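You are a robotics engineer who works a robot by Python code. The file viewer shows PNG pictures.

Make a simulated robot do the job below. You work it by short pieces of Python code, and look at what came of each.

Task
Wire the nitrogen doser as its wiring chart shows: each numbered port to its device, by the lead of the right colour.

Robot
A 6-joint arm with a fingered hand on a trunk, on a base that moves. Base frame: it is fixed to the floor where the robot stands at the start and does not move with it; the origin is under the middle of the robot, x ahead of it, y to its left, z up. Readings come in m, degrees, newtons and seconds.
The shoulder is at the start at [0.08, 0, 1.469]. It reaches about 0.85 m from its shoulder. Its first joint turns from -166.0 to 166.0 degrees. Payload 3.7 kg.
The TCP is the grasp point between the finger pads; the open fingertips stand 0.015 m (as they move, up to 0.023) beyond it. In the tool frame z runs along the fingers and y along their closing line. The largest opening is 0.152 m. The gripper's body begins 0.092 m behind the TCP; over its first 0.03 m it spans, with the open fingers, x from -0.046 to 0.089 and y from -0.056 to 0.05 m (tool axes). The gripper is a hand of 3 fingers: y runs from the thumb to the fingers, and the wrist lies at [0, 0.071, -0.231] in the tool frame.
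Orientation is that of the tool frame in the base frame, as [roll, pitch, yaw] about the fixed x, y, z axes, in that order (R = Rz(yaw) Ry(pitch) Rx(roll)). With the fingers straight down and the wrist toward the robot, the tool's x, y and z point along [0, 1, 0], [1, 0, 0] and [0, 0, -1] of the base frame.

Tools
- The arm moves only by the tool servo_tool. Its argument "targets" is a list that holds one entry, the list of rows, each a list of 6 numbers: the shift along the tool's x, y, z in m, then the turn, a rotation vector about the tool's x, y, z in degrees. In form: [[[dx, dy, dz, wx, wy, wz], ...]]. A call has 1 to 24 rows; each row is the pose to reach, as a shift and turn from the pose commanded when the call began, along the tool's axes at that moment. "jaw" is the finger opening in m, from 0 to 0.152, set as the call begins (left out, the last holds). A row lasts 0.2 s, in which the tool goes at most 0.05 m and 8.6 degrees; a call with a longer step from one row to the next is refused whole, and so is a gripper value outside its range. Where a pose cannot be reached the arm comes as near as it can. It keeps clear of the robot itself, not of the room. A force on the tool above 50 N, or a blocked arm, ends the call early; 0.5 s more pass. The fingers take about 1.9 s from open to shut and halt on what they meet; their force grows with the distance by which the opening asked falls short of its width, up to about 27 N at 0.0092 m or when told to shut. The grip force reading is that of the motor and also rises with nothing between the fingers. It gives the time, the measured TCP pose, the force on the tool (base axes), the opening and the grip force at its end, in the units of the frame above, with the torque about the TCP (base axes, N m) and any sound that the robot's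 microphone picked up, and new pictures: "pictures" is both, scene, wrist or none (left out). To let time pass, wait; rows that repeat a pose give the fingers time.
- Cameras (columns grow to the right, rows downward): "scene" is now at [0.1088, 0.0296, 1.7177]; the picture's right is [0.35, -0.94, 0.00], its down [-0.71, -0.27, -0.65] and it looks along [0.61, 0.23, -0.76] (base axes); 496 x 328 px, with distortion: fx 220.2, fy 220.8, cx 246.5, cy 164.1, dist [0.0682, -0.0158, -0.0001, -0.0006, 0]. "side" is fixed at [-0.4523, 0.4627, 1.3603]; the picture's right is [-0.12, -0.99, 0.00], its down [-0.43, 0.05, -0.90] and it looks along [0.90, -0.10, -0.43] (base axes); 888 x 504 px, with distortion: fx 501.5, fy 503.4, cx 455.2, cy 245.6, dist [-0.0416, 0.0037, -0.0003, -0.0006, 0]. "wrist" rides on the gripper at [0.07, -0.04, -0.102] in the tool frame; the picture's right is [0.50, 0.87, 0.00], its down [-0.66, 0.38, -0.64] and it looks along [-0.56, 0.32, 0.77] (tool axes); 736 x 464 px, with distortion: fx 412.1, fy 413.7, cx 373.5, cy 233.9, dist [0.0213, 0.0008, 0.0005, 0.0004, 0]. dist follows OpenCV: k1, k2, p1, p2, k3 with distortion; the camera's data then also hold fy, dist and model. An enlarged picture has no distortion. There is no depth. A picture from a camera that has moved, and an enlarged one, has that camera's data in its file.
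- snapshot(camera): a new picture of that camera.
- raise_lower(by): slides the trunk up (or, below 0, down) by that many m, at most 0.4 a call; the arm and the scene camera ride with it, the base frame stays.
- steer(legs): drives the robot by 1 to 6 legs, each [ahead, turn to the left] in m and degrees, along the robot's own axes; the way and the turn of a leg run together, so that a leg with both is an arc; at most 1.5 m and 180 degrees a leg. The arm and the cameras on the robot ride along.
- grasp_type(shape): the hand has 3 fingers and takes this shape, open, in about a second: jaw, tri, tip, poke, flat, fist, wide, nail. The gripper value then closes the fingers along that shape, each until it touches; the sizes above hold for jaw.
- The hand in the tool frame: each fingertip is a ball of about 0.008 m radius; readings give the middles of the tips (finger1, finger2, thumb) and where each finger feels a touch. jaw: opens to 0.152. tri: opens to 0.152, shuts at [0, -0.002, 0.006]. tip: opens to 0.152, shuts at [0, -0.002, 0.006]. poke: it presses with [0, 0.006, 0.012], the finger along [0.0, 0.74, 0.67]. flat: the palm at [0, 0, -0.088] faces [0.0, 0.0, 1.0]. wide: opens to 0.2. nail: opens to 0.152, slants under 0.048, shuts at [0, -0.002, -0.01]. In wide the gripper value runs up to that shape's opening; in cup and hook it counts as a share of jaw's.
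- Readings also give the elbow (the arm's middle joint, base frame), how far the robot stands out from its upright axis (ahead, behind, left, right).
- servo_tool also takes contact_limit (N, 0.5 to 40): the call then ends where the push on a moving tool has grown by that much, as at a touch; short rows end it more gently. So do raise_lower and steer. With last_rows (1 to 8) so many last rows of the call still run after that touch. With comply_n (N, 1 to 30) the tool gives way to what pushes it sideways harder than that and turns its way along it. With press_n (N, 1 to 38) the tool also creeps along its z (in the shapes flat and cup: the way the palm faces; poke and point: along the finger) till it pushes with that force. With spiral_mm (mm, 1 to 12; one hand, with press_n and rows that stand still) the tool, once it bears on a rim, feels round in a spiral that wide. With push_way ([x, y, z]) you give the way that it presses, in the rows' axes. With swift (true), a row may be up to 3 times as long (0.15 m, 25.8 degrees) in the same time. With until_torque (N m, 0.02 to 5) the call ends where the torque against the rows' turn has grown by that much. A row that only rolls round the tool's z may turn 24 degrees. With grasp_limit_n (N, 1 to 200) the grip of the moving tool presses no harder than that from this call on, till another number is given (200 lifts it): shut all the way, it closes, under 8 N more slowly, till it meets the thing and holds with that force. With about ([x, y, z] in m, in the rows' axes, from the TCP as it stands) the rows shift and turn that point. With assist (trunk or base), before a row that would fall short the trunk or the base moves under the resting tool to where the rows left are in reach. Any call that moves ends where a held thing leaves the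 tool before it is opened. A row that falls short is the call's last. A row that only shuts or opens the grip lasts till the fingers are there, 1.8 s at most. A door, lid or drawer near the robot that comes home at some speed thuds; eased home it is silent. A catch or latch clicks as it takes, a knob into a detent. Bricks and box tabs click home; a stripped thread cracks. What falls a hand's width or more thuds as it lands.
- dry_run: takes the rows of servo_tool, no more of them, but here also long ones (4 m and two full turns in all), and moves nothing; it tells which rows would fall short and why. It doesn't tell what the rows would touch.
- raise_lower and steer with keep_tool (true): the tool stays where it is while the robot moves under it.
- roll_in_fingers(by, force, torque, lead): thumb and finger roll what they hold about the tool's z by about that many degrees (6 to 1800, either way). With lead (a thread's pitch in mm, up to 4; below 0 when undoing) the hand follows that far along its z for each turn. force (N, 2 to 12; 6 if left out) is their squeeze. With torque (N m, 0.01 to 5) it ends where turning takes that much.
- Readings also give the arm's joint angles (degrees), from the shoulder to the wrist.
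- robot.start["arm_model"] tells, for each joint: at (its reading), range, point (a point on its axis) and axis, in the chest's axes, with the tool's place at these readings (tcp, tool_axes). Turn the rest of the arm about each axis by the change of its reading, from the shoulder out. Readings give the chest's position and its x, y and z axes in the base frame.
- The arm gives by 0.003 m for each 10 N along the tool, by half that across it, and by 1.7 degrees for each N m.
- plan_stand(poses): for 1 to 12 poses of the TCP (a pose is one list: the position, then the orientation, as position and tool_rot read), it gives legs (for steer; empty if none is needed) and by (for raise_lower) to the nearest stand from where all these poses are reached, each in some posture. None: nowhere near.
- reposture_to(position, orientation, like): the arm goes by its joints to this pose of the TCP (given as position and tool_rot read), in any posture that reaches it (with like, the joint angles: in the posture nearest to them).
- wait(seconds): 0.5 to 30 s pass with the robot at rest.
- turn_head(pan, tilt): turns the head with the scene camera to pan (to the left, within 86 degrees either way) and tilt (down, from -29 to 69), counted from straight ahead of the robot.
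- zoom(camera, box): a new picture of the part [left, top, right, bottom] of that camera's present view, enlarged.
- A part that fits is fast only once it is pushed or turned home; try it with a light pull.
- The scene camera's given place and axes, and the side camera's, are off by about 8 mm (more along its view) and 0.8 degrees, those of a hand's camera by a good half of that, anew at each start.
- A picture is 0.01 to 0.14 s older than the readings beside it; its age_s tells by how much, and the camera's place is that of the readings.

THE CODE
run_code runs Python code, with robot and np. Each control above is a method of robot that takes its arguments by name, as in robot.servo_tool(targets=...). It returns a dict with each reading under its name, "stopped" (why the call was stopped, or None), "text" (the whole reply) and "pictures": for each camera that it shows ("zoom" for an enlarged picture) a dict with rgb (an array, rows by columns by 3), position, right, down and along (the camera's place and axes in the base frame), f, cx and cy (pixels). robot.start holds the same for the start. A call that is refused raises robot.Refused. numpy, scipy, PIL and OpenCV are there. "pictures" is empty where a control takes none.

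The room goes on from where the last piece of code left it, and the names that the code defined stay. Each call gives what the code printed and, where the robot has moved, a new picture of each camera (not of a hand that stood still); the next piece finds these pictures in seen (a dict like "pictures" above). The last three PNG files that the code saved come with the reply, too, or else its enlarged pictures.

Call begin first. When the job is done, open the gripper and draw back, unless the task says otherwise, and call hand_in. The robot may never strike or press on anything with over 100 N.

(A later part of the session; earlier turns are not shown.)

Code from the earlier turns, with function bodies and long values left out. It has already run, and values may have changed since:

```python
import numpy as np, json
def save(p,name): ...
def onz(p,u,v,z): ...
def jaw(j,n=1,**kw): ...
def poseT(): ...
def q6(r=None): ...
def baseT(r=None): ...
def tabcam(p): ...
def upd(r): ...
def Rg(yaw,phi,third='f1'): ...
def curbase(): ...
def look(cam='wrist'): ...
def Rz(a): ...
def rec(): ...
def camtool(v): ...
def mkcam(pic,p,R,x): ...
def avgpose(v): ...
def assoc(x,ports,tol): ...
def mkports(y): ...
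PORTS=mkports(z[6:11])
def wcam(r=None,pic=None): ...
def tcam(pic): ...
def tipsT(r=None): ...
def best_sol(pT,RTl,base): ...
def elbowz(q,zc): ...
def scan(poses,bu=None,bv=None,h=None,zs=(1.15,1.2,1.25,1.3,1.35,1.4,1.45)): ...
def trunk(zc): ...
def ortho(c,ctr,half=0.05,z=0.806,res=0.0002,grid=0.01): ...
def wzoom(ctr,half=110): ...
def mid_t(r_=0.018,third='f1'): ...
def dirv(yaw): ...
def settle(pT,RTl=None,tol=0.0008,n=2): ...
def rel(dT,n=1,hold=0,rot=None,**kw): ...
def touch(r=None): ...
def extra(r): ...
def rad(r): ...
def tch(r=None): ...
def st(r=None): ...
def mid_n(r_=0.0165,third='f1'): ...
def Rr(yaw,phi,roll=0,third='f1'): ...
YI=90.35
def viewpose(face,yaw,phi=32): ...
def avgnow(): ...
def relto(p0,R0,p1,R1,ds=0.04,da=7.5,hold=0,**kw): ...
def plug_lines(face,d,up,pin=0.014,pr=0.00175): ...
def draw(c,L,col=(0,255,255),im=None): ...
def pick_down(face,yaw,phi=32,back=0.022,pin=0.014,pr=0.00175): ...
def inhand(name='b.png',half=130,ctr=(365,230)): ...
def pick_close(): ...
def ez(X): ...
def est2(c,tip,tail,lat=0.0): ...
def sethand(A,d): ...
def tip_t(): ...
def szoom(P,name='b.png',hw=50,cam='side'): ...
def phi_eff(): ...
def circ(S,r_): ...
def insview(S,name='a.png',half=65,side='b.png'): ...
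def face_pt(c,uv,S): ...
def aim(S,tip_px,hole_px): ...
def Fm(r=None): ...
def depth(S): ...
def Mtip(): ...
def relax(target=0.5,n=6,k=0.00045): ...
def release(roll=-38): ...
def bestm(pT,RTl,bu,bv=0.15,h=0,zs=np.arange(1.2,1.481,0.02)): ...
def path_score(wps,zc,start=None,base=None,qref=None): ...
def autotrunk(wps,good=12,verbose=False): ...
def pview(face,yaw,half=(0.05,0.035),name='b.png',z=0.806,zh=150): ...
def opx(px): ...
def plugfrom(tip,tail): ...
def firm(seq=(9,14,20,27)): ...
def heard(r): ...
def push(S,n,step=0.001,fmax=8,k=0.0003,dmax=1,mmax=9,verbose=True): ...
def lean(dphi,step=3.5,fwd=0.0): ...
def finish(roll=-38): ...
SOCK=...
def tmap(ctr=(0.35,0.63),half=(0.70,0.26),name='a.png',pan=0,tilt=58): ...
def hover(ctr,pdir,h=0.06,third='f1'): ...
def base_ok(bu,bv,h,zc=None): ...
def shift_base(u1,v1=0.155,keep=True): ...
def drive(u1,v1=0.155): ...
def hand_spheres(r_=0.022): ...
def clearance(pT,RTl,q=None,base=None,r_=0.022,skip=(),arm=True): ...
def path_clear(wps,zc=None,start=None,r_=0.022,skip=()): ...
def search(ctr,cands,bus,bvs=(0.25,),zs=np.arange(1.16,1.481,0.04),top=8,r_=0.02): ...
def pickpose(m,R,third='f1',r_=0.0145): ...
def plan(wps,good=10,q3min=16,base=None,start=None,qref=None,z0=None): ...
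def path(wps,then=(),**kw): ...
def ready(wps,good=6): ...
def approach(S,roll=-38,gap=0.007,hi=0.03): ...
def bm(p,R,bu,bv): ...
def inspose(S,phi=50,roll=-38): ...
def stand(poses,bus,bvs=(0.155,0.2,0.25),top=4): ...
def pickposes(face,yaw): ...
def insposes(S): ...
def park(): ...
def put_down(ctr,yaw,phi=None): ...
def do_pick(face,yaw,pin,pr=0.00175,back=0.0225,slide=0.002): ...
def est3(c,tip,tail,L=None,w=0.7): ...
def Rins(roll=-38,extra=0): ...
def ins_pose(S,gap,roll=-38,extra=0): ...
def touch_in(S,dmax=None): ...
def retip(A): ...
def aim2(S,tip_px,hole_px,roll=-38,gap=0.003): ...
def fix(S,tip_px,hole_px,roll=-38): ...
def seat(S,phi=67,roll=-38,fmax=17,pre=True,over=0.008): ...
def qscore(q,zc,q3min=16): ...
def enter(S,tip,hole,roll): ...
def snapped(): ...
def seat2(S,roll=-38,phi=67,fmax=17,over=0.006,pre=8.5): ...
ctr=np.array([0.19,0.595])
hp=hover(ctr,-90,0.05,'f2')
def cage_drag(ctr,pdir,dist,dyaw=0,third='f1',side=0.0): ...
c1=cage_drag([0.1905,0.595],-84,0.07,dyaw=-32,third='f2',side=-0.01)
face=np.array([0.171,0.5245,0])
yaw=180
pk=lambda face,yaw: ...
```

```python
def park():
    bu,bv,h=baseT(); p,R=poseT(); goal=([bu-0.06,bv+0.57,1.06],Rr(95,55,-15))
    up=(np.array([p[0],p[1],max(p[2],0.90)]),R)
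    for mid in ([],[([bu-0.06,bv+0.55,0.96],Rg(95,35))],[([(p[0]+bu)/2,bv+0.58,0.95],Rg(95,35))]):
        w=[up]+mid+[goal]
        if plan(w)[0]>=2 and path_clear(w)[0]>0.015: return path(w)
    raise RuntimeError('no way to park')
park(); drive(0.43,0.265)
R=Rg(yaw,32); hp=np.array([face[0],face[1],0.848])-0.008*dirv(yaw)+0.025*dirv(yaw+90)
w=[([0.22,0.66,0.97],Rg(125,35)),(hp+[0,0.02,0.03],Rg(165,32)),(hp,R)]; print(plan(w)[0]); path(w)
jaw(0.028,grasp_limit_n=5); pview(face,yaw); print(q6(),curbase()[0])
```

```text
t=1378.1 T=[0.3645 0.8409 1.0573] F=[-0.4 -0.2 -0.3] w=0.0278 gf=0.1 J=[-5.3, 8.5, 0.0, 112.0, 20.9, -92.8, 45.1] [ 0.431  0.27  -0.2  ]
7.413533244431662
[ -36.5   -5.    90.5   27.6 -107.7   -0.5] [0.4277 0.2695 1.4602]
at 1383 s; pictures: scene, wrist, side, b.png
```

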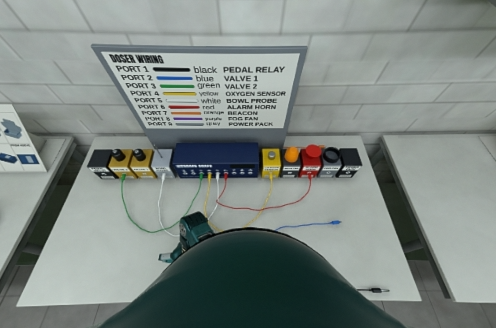

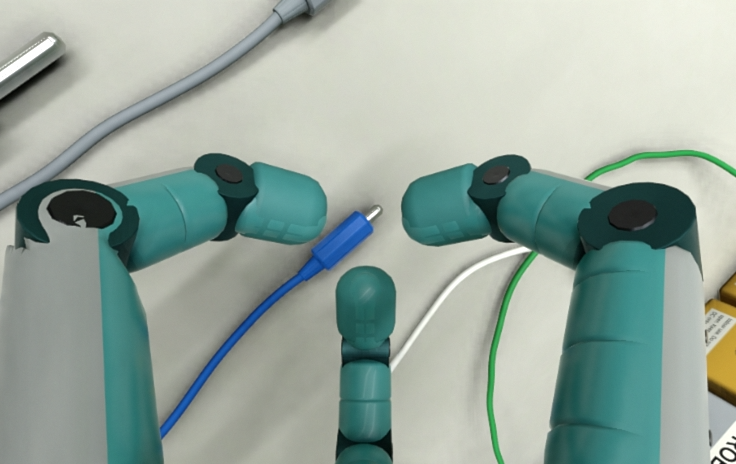

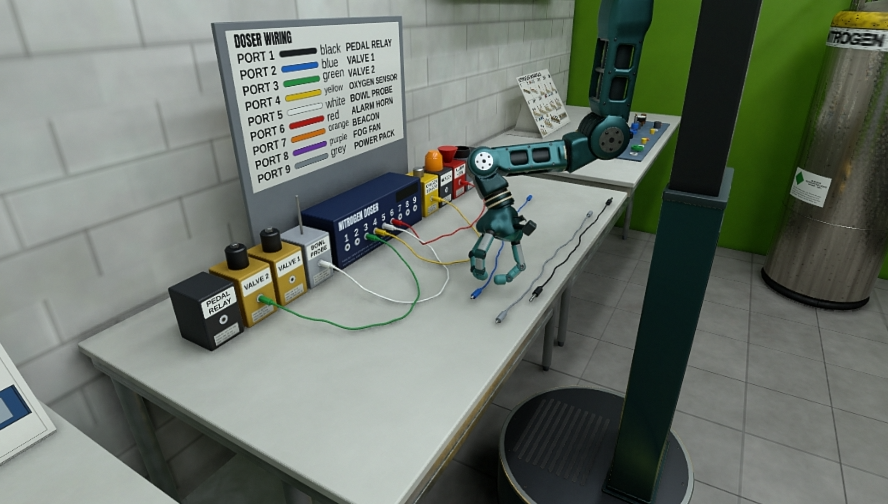

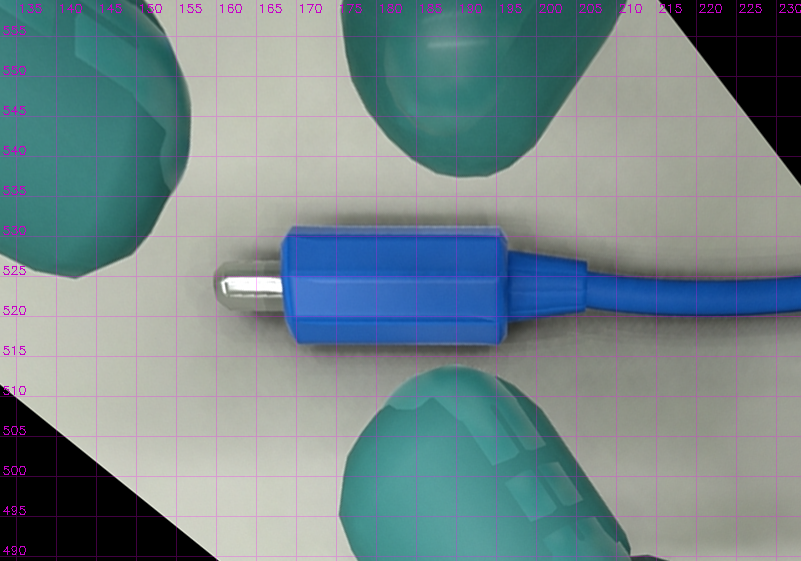

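```python
face,yaw,pin=plugfrom((213,286),(586,288))
do_pick(face,yaw,0.009,pr=0.00275,back=0.023,slide=0.0015)
p,R=poseT(); path([(p+[-0.05,0.0,0.03],Rg(172,33)),([-0.02,0.56,0.89],Rg(150,35)),([-0.04,0.76,0.90],Rr(YI,50,-20))],ds=0.02,da=5)
c=inhand('c.png')
```

```text
face [0.1683 0.5237 0.    ] yaw 179.69278696819126 pin 0.008625670236469499
p=[178.6 523.5 806.9] F=[-0.1  0.3  3.5] w=0.0279 gf=0.1 rad=[[21.9, 21.9, 22.6], [-9.6, -10.7, -10.3]] tipsz=[826.7 810.2 809.7] touch=[None, [205.2, 561.6, 799.2], [204.9, 484.5, 799.6]]  []
planned face [0.1695 0.5229] centred face [0.1675 0.523 ] tips z [0.8267 0.8102 0.8097]
p=[178.7 522.5 804.5] F=[1.  0.9 6.1] w=0.0134 gf=5.4 rad=[[11.5, 14.9, 15.2], [-12.0, -11.1, -9.7]] tipsz=[820.8 809.7 808.7] touch=[[177.3, 522.7, 811.9], [203.0, 555.1, 799.5], [188.9, 516.9, 806.0]]  []
p=[178.2 523.3 820.1] F=[0.3 0.2 0.3] w=0.0128 gf=3.8 rad=[[12.9, 14.7, 15.2], [-10.2, -10.8, -9.7]] tipsz=[835.6 825.3 824.4] touch=[[173.9, 523.4, 825.1], [188.2, 529.6, 820.6], [188.7, 517.3, 822.7]]  []
p=[178.  523.  820.5] F=[ 0.  -0.  -0.2] w=0.0099 gf=19.1 rad=[[9.2, 13.9, 12.3], [-10.7, -11.1, -11.3]] tipsz=[834.4 826.3 826.7] touch=[[177.8, 522.9, 826.6], [186.4, 528.8, 822.4], [187.1, 517.1, 823.0]]  []
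at 1407 s; pictures: scene, wrist, side, a.png, b.png, c.png
```

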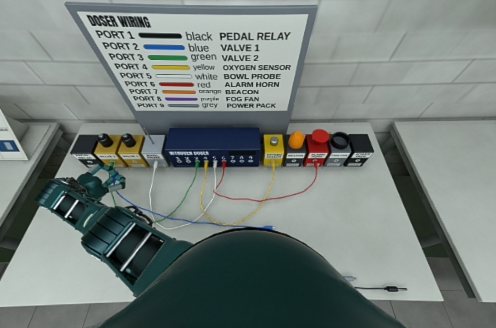

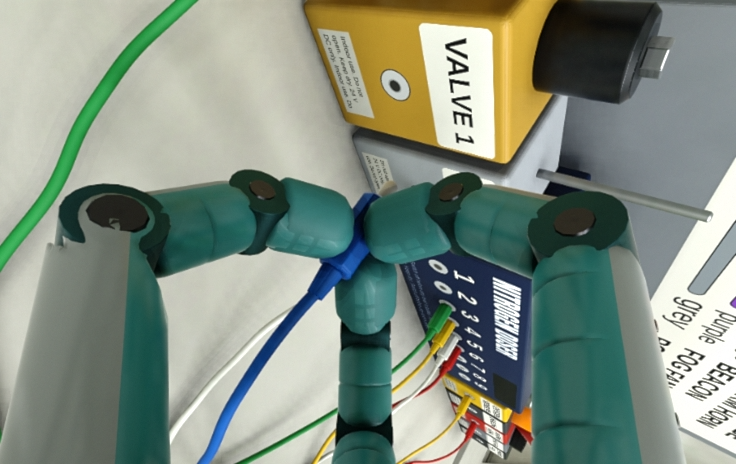

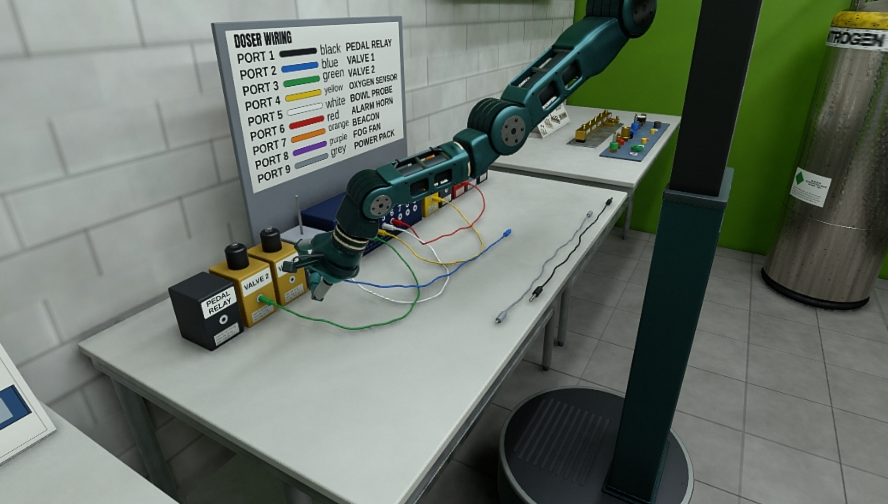

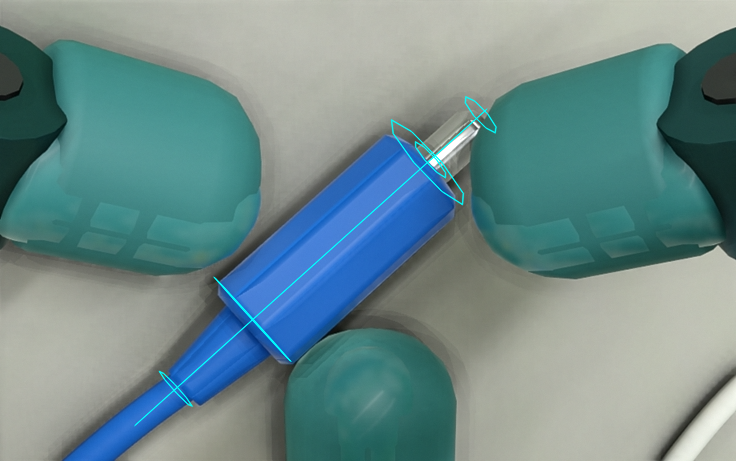

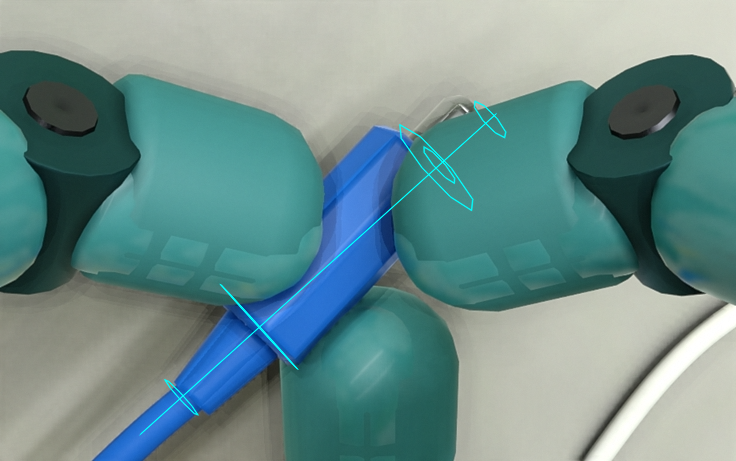

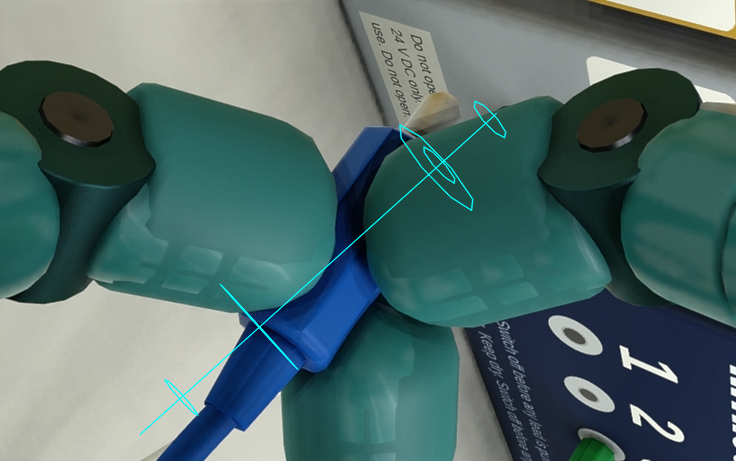

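```python
est3(c,(453,97),(225,417))
S=SOCK['v1'].copy(); RL=-25; approach(S,roll=RL); print(q6(),curbase()[0])
```

```text
len0 48.8 skew -2.4 tip [13.1 -0.5 16.6] tail [-16.4   0.9 -20.8] phi 51.8
p=[-18.5 824.5 849.6] F=[-0.   0.2 -0.1] w=0.0095 gf=18.5 rad=[[9.2, 13.9, 12.3], [-10.7, -11.1, -11.3]] tipsz=[862.2 855.8 846.7] touch=[[-21.1, 823.7, 855.2], [-12.8, 816.3, 851.1], [-23.9, 816.2, 847.3]]  []
tip-socket mm [ 1.2 -7.4 -0.6]
[-56.3  54.7  42.2 -14.7 -74.   96.8] [0.4271 0.2702 1.1997]
at 1416 s; pictures: scene, wrist, side, a.png
```

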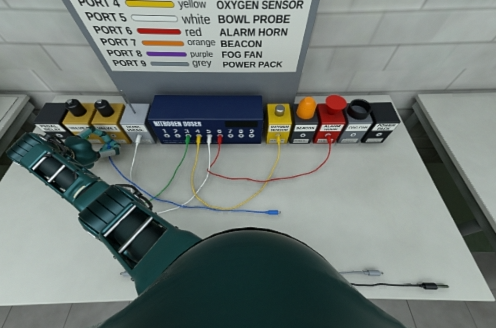

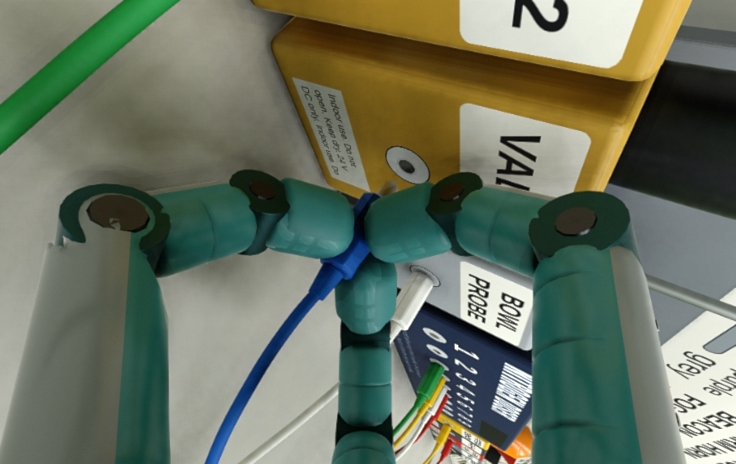

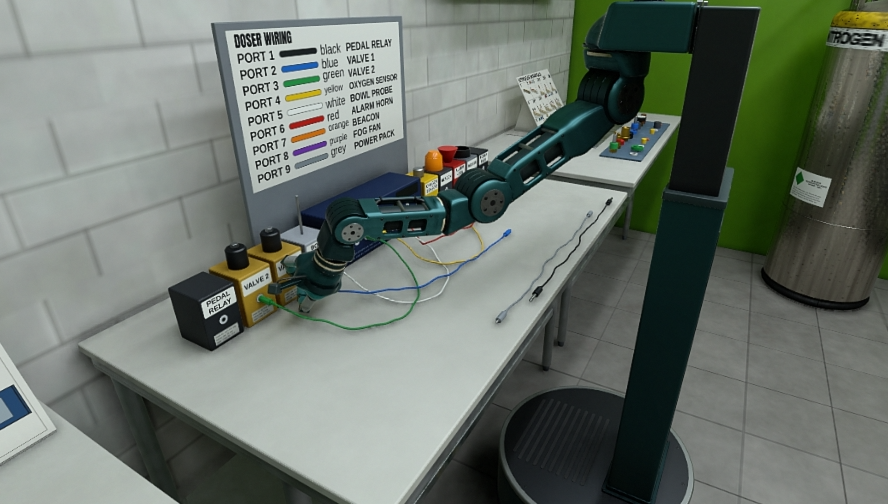

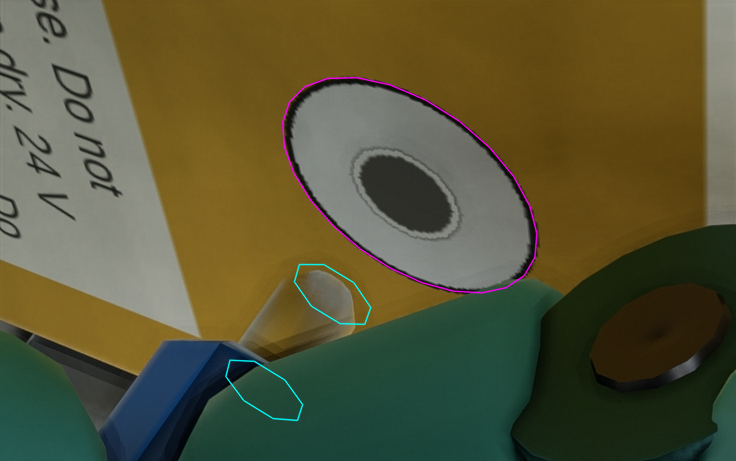

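```python
enter(S,(333,281),(406,193),RL)
```

```text
hole [-19.4 852.  849.6] tip->hole [-1.1  7.2  1.1] phi 53.0
F [ 0.  -0.5  0.1] depth 1.3
tip-socket mm [-0.8  0.7 -0.1]
d1.6 F[ 0.6 -1.9  0.2] M0.01  | d2.8 F[ 0.9 -3.3 -0.3] M0.04  | d2.9 F[ 0.7 -4.3  0.2] M0.05  | d3.1 F[ 0.2 -5.8 -0.2] M0.11 
push -> force
p=[-19.3 833.8 850.2] F=[ 0.2 -5.8 -0.2] w=0.0092 gf=26.8 rad=[[9.2, 13.9, 12.3], [-10.7, -11.1, -11.3]] tipsz=[862.7 856.2 847.1] touch=[[-21.6, 832.8, 854.9], [-13.7, 824.9, 852.0], [-24.9, 825.1, 847.0]]  []
tip-socket mm [0.9 2.9 0.1]
at 1427 s; pictures: scene, wrist, side, b.png, a.png
```

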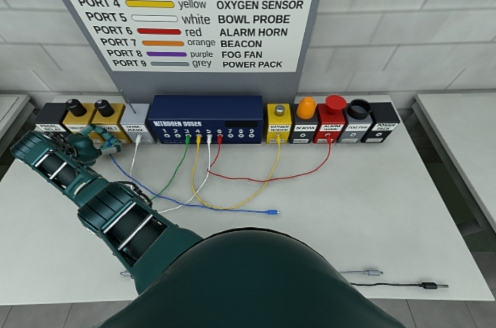

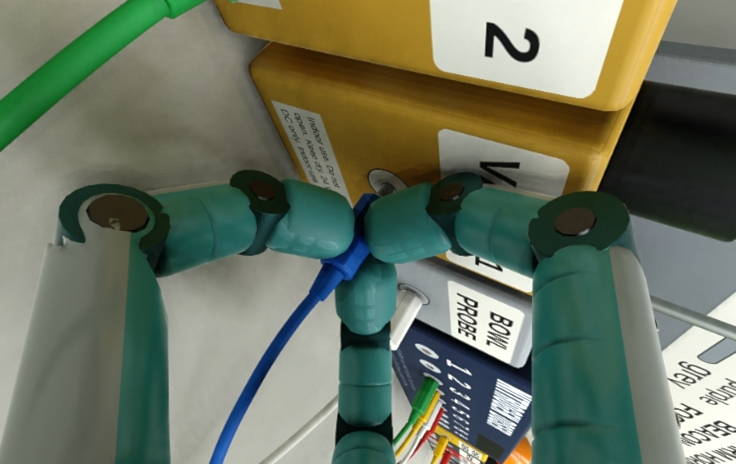

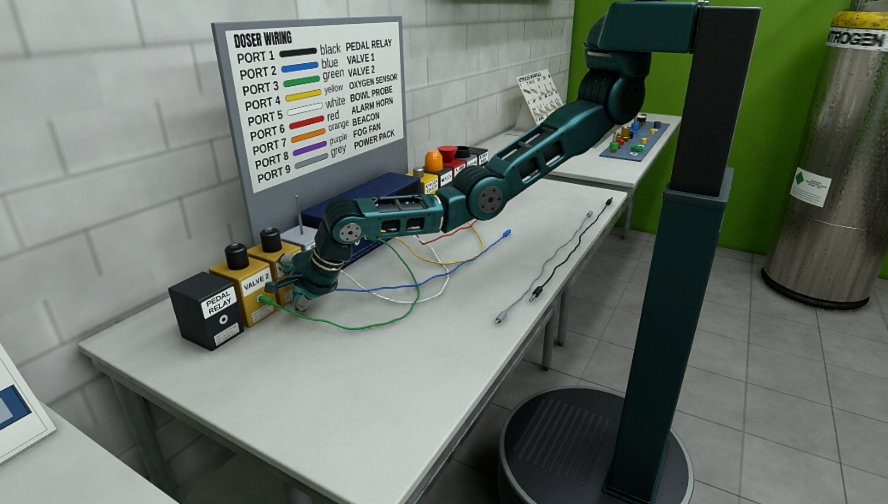

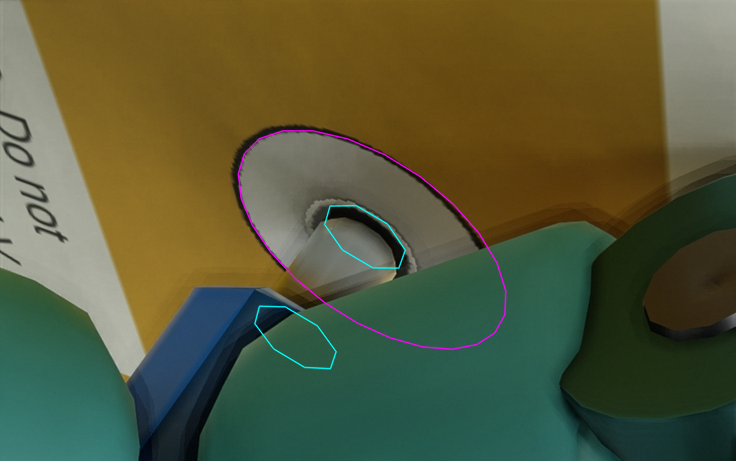

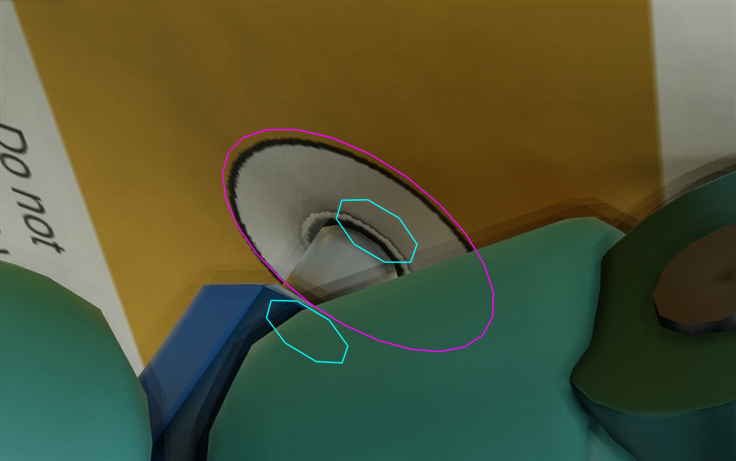

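```python
push(S,4,fmax=7.5,mmax=0.2,k=0.00015); lean(6,step=2); push(S,3,fmax=7.5,k=0.00012); insview(S,side=None,half=62)
```

```text
d3.1 F[ 0.2 -5.8 -0.2] M0.08  | d3.4 F[ 1.2 -8.1 -0.4] M0.15 
push -> force
lean F[-0.  -7.5 -1.5]  | F[-0.2 -5.1 -2.1]  | F[ 1.4 -5.8 -1.5]  phi 59.0
d5.7 F[ 0.8 -6.7 -1.4] M0.02  | d6.2 F[ 2.  -8.2 -1. ] M0.03 
push -> force
tip-socket mm [-0.1  5.5 -1.7]
at 1437 s; pictures: scene, wrist, side, a.png
```

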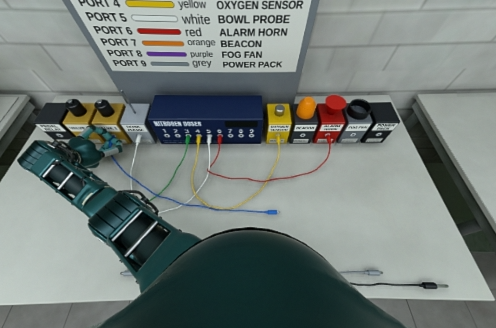

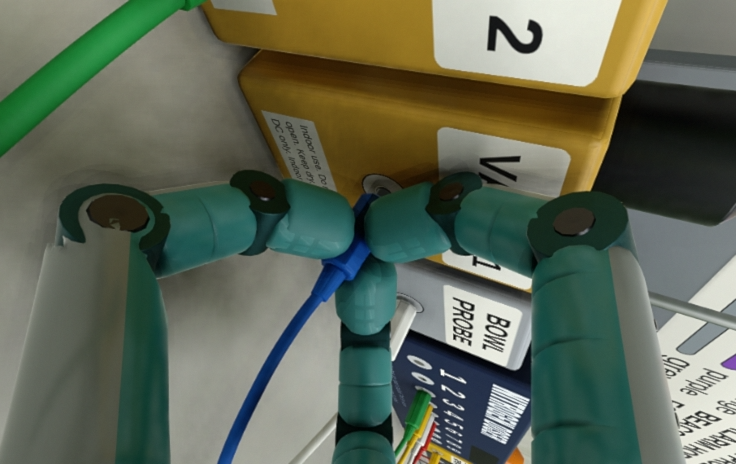

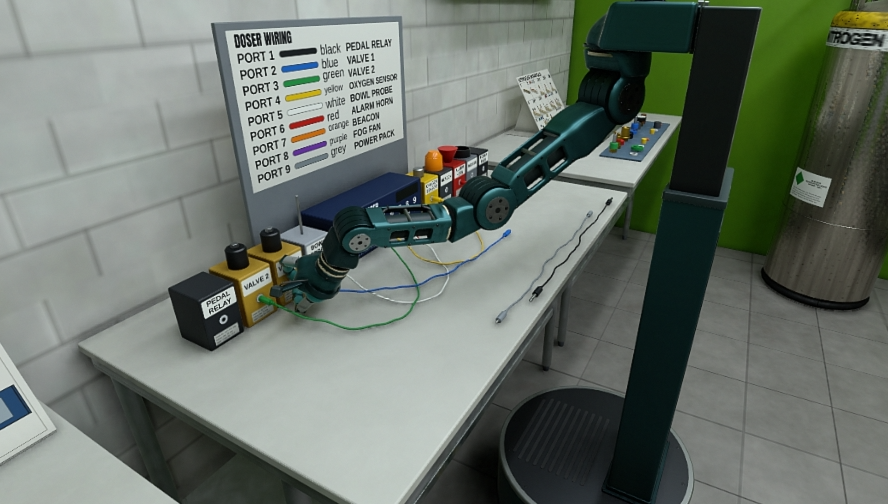

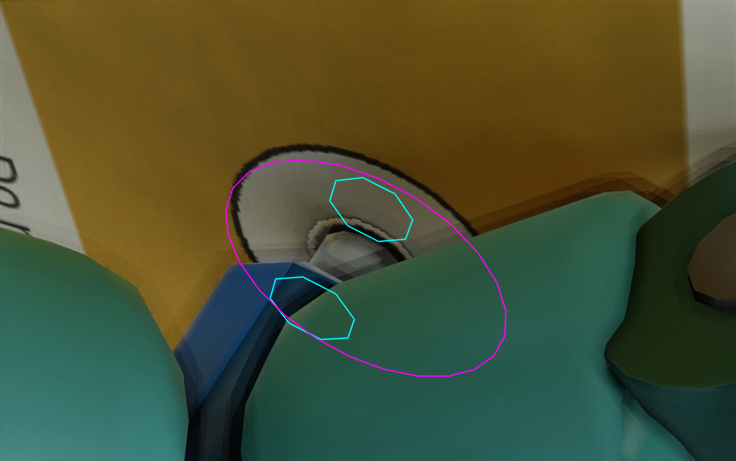

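```python
seat2(S,RL,phi=69,pre=8)
```

```text
d6.3 F[ 1.2 -8.7 -0.9] M0.06 
push -> force
lean F[ 1.  -9.  -2.1]  phi 61.5
lean F[ 0.2 -7.3 -3.7]  phi 64.0
lean F[ 0.9 -6.6 -2.4]  phi 66.5
lean F[-0.6 -6.  -3.7]  phi 69.0
d7.7 F[ 0.7 -7.5 -3. ] M0.06  | d7.9 F[ 1.6 -9.4 -3. ] M0.06  | d9.3 F[  2.5 -11.   -2. ] M0.04  | d9.3 F[  1.2 -11.   -1.4] M0.02  | d9.8 F[  0.8 -11.2  -1.6] M0.06  | d11.6 F[  1.1 -10.3  -1.3] M0.04 heard: snap
push -> heard
SNAP
relaxed F [ 0.9 -0.7 -0.5] M [-0.02 -0.02 -0.02] d 11.4
p=[-20.  841.7 850. ] F=[ 0.4 -0.4  0.5] w=0.0191 gf=0.1 rad=[[16.8, 17.5, 18.1], [-10.1, -9.7, -9.7]] tipsz=[867.7 852.  839.4] touch=None  []
p=[-20.9 835.6 848.8] F=[ 0.3  0.6 -0.4] w=0.0192 gf=0.0 rad=[[16.8, 17.5, 18.1], [-10.1, -9.7, -9.7]] tipsz=[866.5 850.8 838.2] touch=None  []
p=[-26.5 822.4 860.2] F=[ 0.7 -0.3 -0.2] w=0.0262 gf=0.1 rad=[[21.4, 20.9, 22.5], [-10.1, -10.4, -9.8]] tipsz=[881.9 862.8 845.7] touch=None  []
p=[-34.4 811.7 898.9] F=[-0.4 -0.3 -0.4] w=0.0262 gf=0.0 rad=[[21.4, 20.9, 22.5], [-10.1, -10.4, -9.8]] tipsz=[920.6 901.5 884.4] touch=None  []
at 1468 s; pictures: scene, wrist, side, a.png
```

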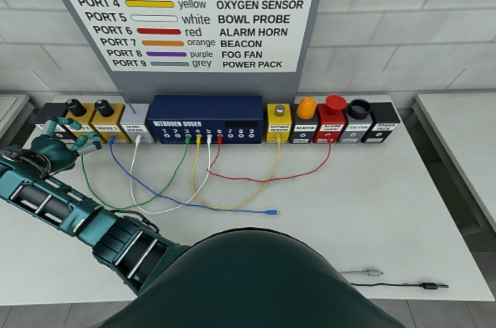

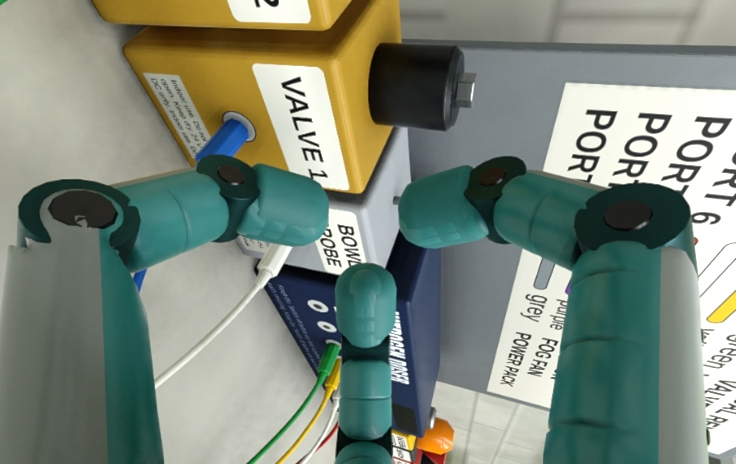

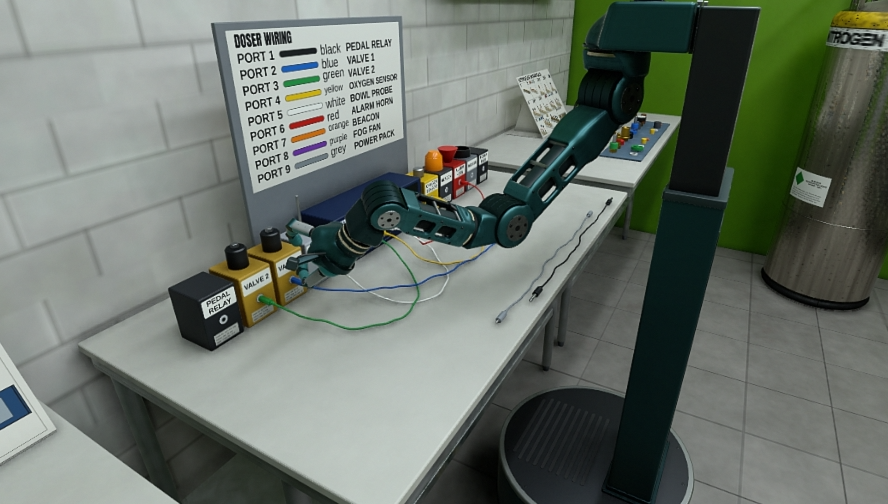

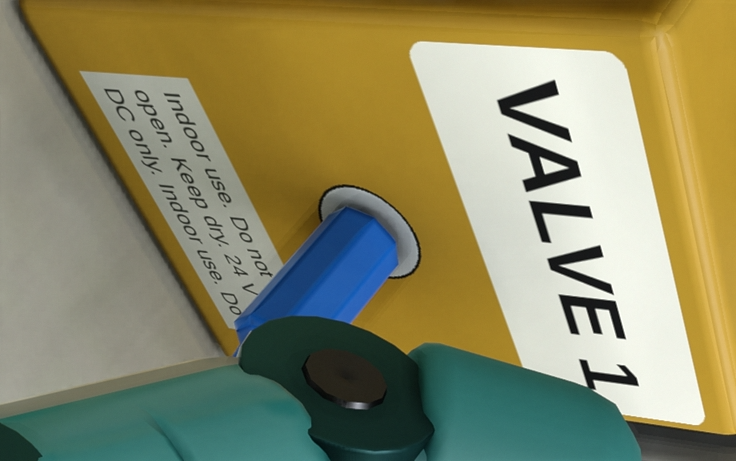

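```python
cs=tabcam(seen['scene']); P=onz(cs,277,212,0.806); print(P)
face=np.array([P[0],P[1]-0.004,0]); yaw=-3
print([round(bm(p,R,*baseT()[:2])) for p,R in pickposes(face,yaw)+insposes(PORTS[1])])
stand(pickposes(face,yaw)+insposes(PORTS[1]),np.arange(0.2,0.5,0.05),bvs=(0.1,0.155,0.2,0.27))
print([round(bm(p,R,0.43,0.17)) for p,R in pickposes(face,yaw)+insposes(PORTS[1])])
```

```text
[0.5184 0.6028 0.806 ]
[11, 21, 42, 52]
(47, 0.2, 0.2, [47, 55, 49, 54])
(46, 0.2, 0.155, [55, 55, 46, 50])
(45, 0.25, 0.155, [51, 57, 45, 51])
(43, 0.25, 0.2, [43, 50, 49, 53])
[25, 30, 36, 43]
at 1468 s; pictures: none, as the robot has not moved
```

```python
path([([0.05,0.74,0.97],Rr(YI,55,-15)),([0.30,0.76,0.97],Rg(70,40))])
r=upd(robot.steer(legs=[[-0.10,0]],keep_tool=True)); print(baseT(),r['stopped'])
vp=viewpose(face,yaw); path([(vp[0]+[0,0,0.04],vp[1]),vp])
jaw(0.028,grasp_limit_n=5); pview(face,yaw); print(q6(),curbase()[0])
```

```text
(np.float64(0.4262818245292915), np.float64(0.16696827865189953), np.float64(0.19999999999999574)) None
[ -0.9   8.7 109.9  -9.8 -84.7 142.2] [0.4273 0.1682 1.3185]
at 1480 s; pictures: scene, wrist, side, b.png
```

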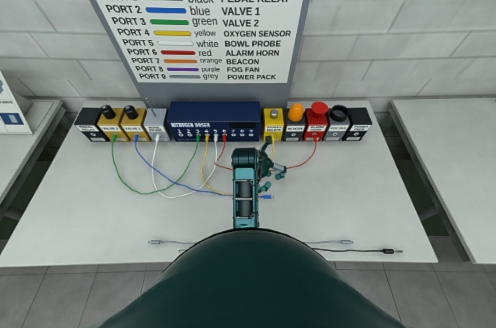

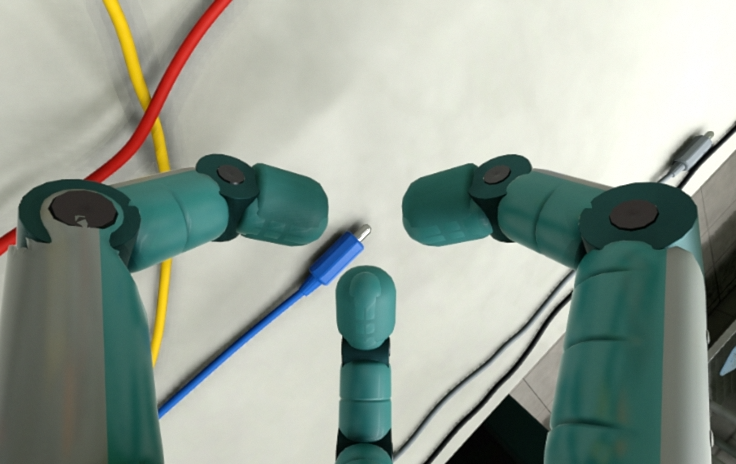

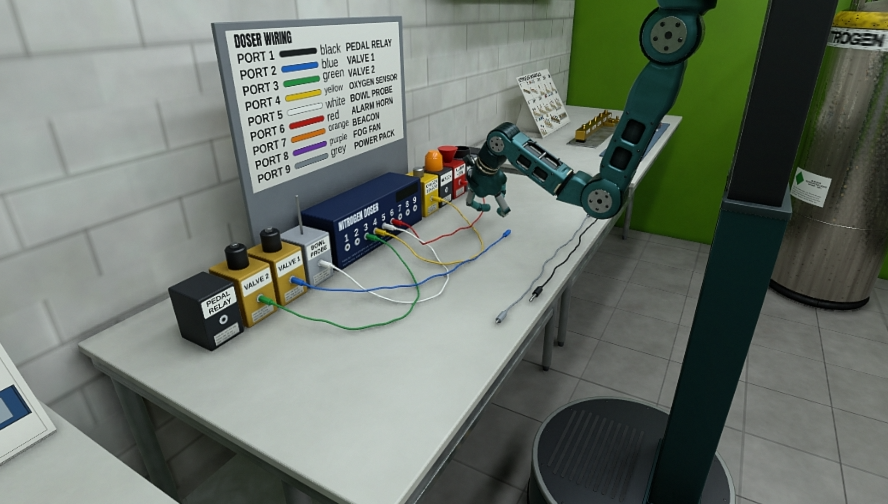

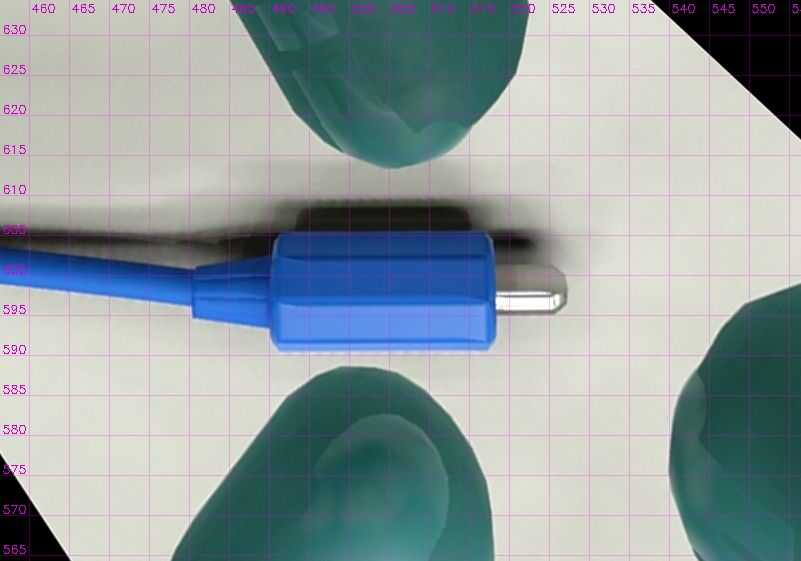

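```python
face,yaw,pin=plugfrom((568,290),(192,292))
do_pick(face,yaw,0.009,pr=0.00275,back=0.0235,slide=0.0015)
p,R=poseT(); path([(p+[-0.04,0.01,0.05],R),([0.33,0.66,0.94],Rg(45,38)),([0.18,0.75,0.92],Rr(YI,50,-25))],ds=0.02,da=5)
c=inhand('c.png')
```

```text
face [0.5184 0.5981 0.    ] yaw 0.304761910421041 pin 0.009000664888914059
p=[505.1 596.3 806.3] F=[0.2 0.  3.1] w=0.0277 gf=0.1 rad=[[21.9, 22.5, 22.5], [-9.6, -10.3, -9.8]] tipsz=[826.1 809.3 808.8] touch=[None, [478.7, 557.8, 799.6], [477.8, 635.2, 798.9]]  []
planned face [0.518  0.5967] centred face [0.5171 0.5961] tips z [0.8261 0.8093 0.8088]
p=[505.1 595.8 805.1] F=[-0.5 -1.1  5.3] w=0.0116 gf=5.0 rad=[[10.7, 14.9, 13.5], [-11.8, -9.9, -10.2]] tipsz=[820.8 809.8 810.3] touch=[[505.4, 594.7, 811.7], [480.9, 564.0, 799.2], [495.8, 601.3, 806.2]]  []
p=[505.6 596.3 820.4] F=[-0.5  0.1  0.6] w=0.0113 gf=3.6 rad=[[12.2, 14.9, 13.5], [-10.4, -9.9, -10.2]] tipsz=[835.7 825.1 825.7] touch=[[509.3, 596.0, 826.0], [495.7, 589.9, 820.6], [495.7, 602.0, 820.6]]  []
p=[506.5 595.4 820.5] F=[ 0.1 -0.1 -0.2] w=0.0094 gf=19.0 rad=[[9.5, 13.4, 13.5], [-11.9, -10.3, -10.2]] tipsz=[835.6 825.6 825.8] touch=[[506.0, 594.2, 826.4], [498.5, 588.7, 820.8], [498.3, 600.8, 822.0]]  []
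at 1502 s; pictures: scene, wrist, side, a.png, b.png, c.png
```

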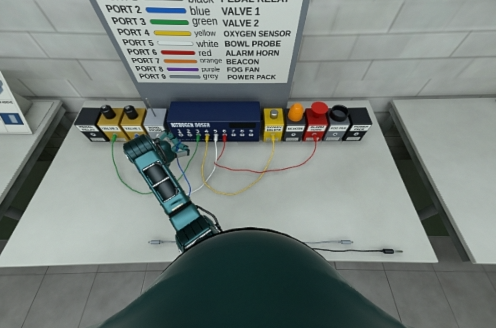

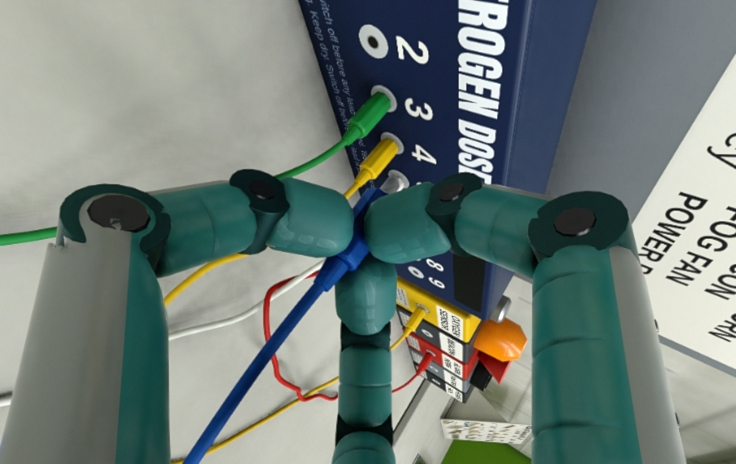

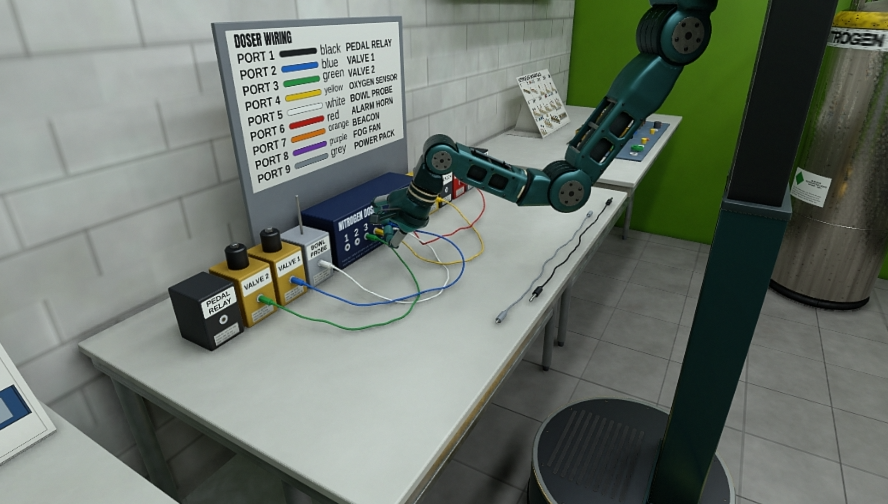

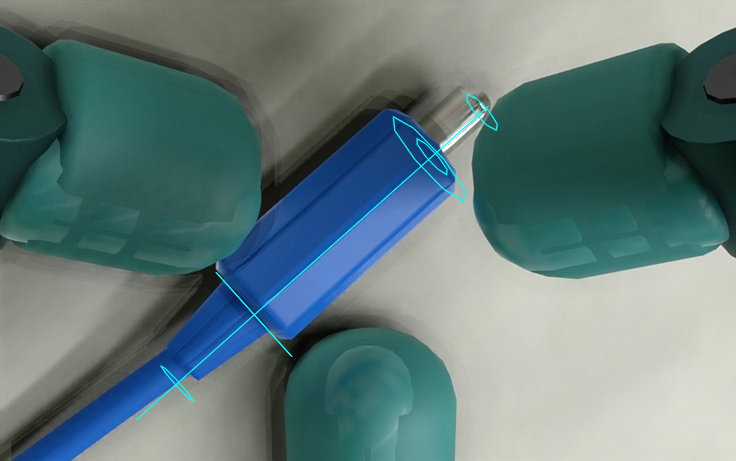

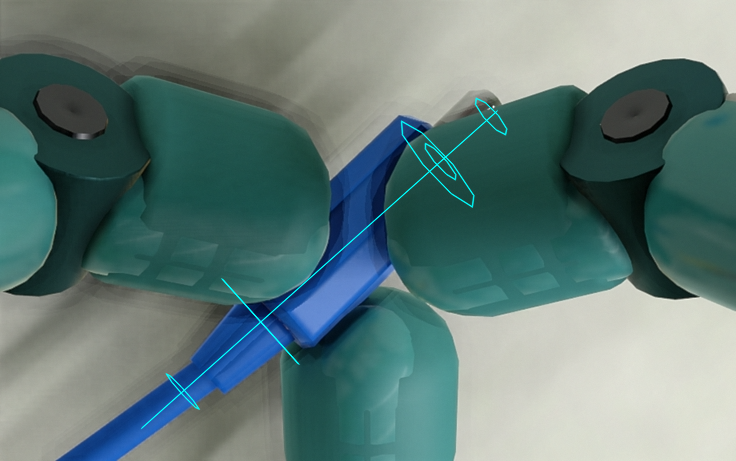

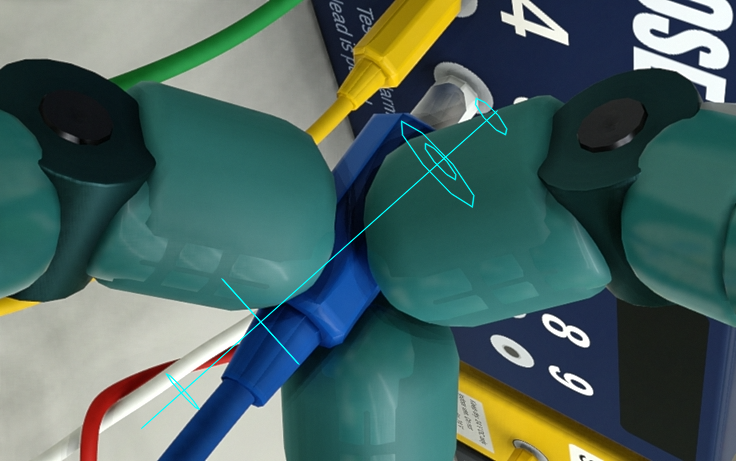

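```python
est3(c,(459,87),(241,394))
S=PORTS[1].copy(); RL=-38; approach(S,roll=RL)
```

```text
len0 47.4 skew -0.6 tip [13.8 -0.1 18.9] tail [-14.1   0.2 -19.1] phi 53.7
p=[189.7 821.9 849.2] F=[-0.5 -0.4 -0.1] w=0.009 gf=19.1 rad=[[8.6, 13.6, 12.7], [-11.8, -11.1, -10.4]] tipsz=[860.3 856.9 843.3] touch=[[187.1, 821.5, 853.4], [196.0, 814.1, 850.6], [186.2, 814.2, 844.8]]  []
tip-socket mm [-1.7 -8.4 -1.3]
at 1508 s; pictures: scene, wrist, side, a.png
```

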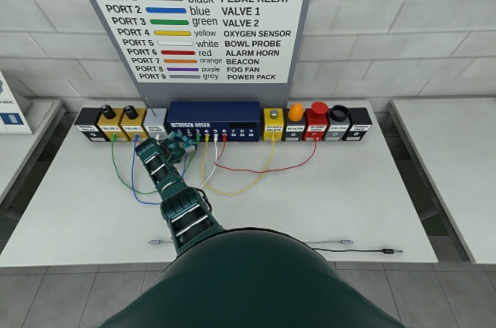

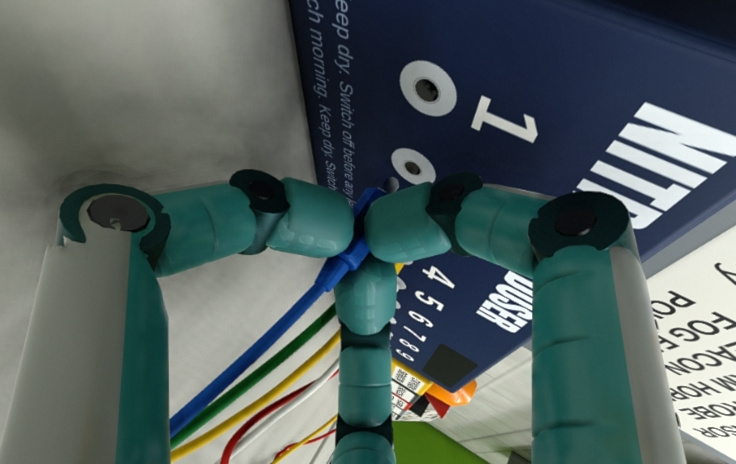

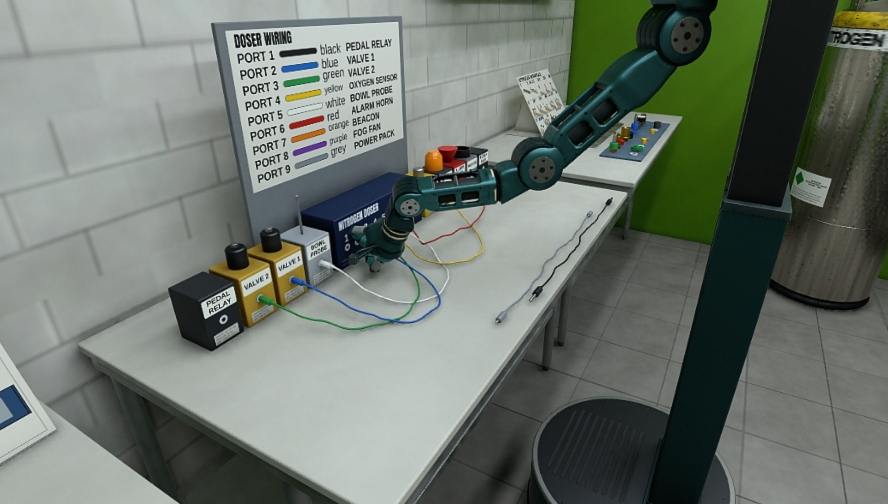

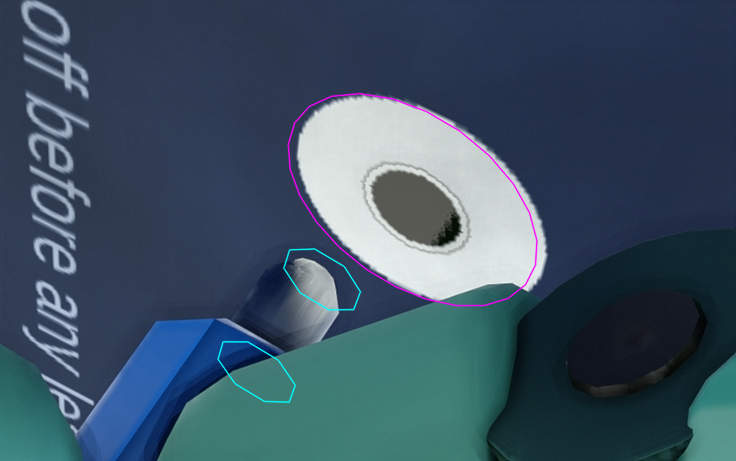

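```python
enter(S,(319,269),(415,208),RL)
```

```text
hole [191.4 853.2 849.9] tip->hole [1.4 8.4 2.4] phi 55.2
F [0.4 0.2 0.3] depth 3.8
tip-socket mm [-0.6  2.1  0.9]
d3.7 F[-0.1  0.3  1. ] M0.05  | d3.9 F[ 0.2 -2.1  0.2] M0.01  | d4.4 F[-0.3 -3.6  0.4] M0.06 
push -> depth
p=[190.3 834.3 851. ] F=[-0.3 -3.6  0.4] w=0.0095 gf=26.8 rad=[[9.7, 13.6, 12.8], [-11.0, -11.1, -10.4]] tipsz=[861.6 858.6 844.6] touch=[[187.0, 833.2, 855.4], [197.2, 825.0, 853.3], [186.4, 826.3, 846.5]]  []
tip-socket mm [-0.1  3.2  0.5]
at 1517 s; pictures: scene, wrist, side, b.png, a.png
```

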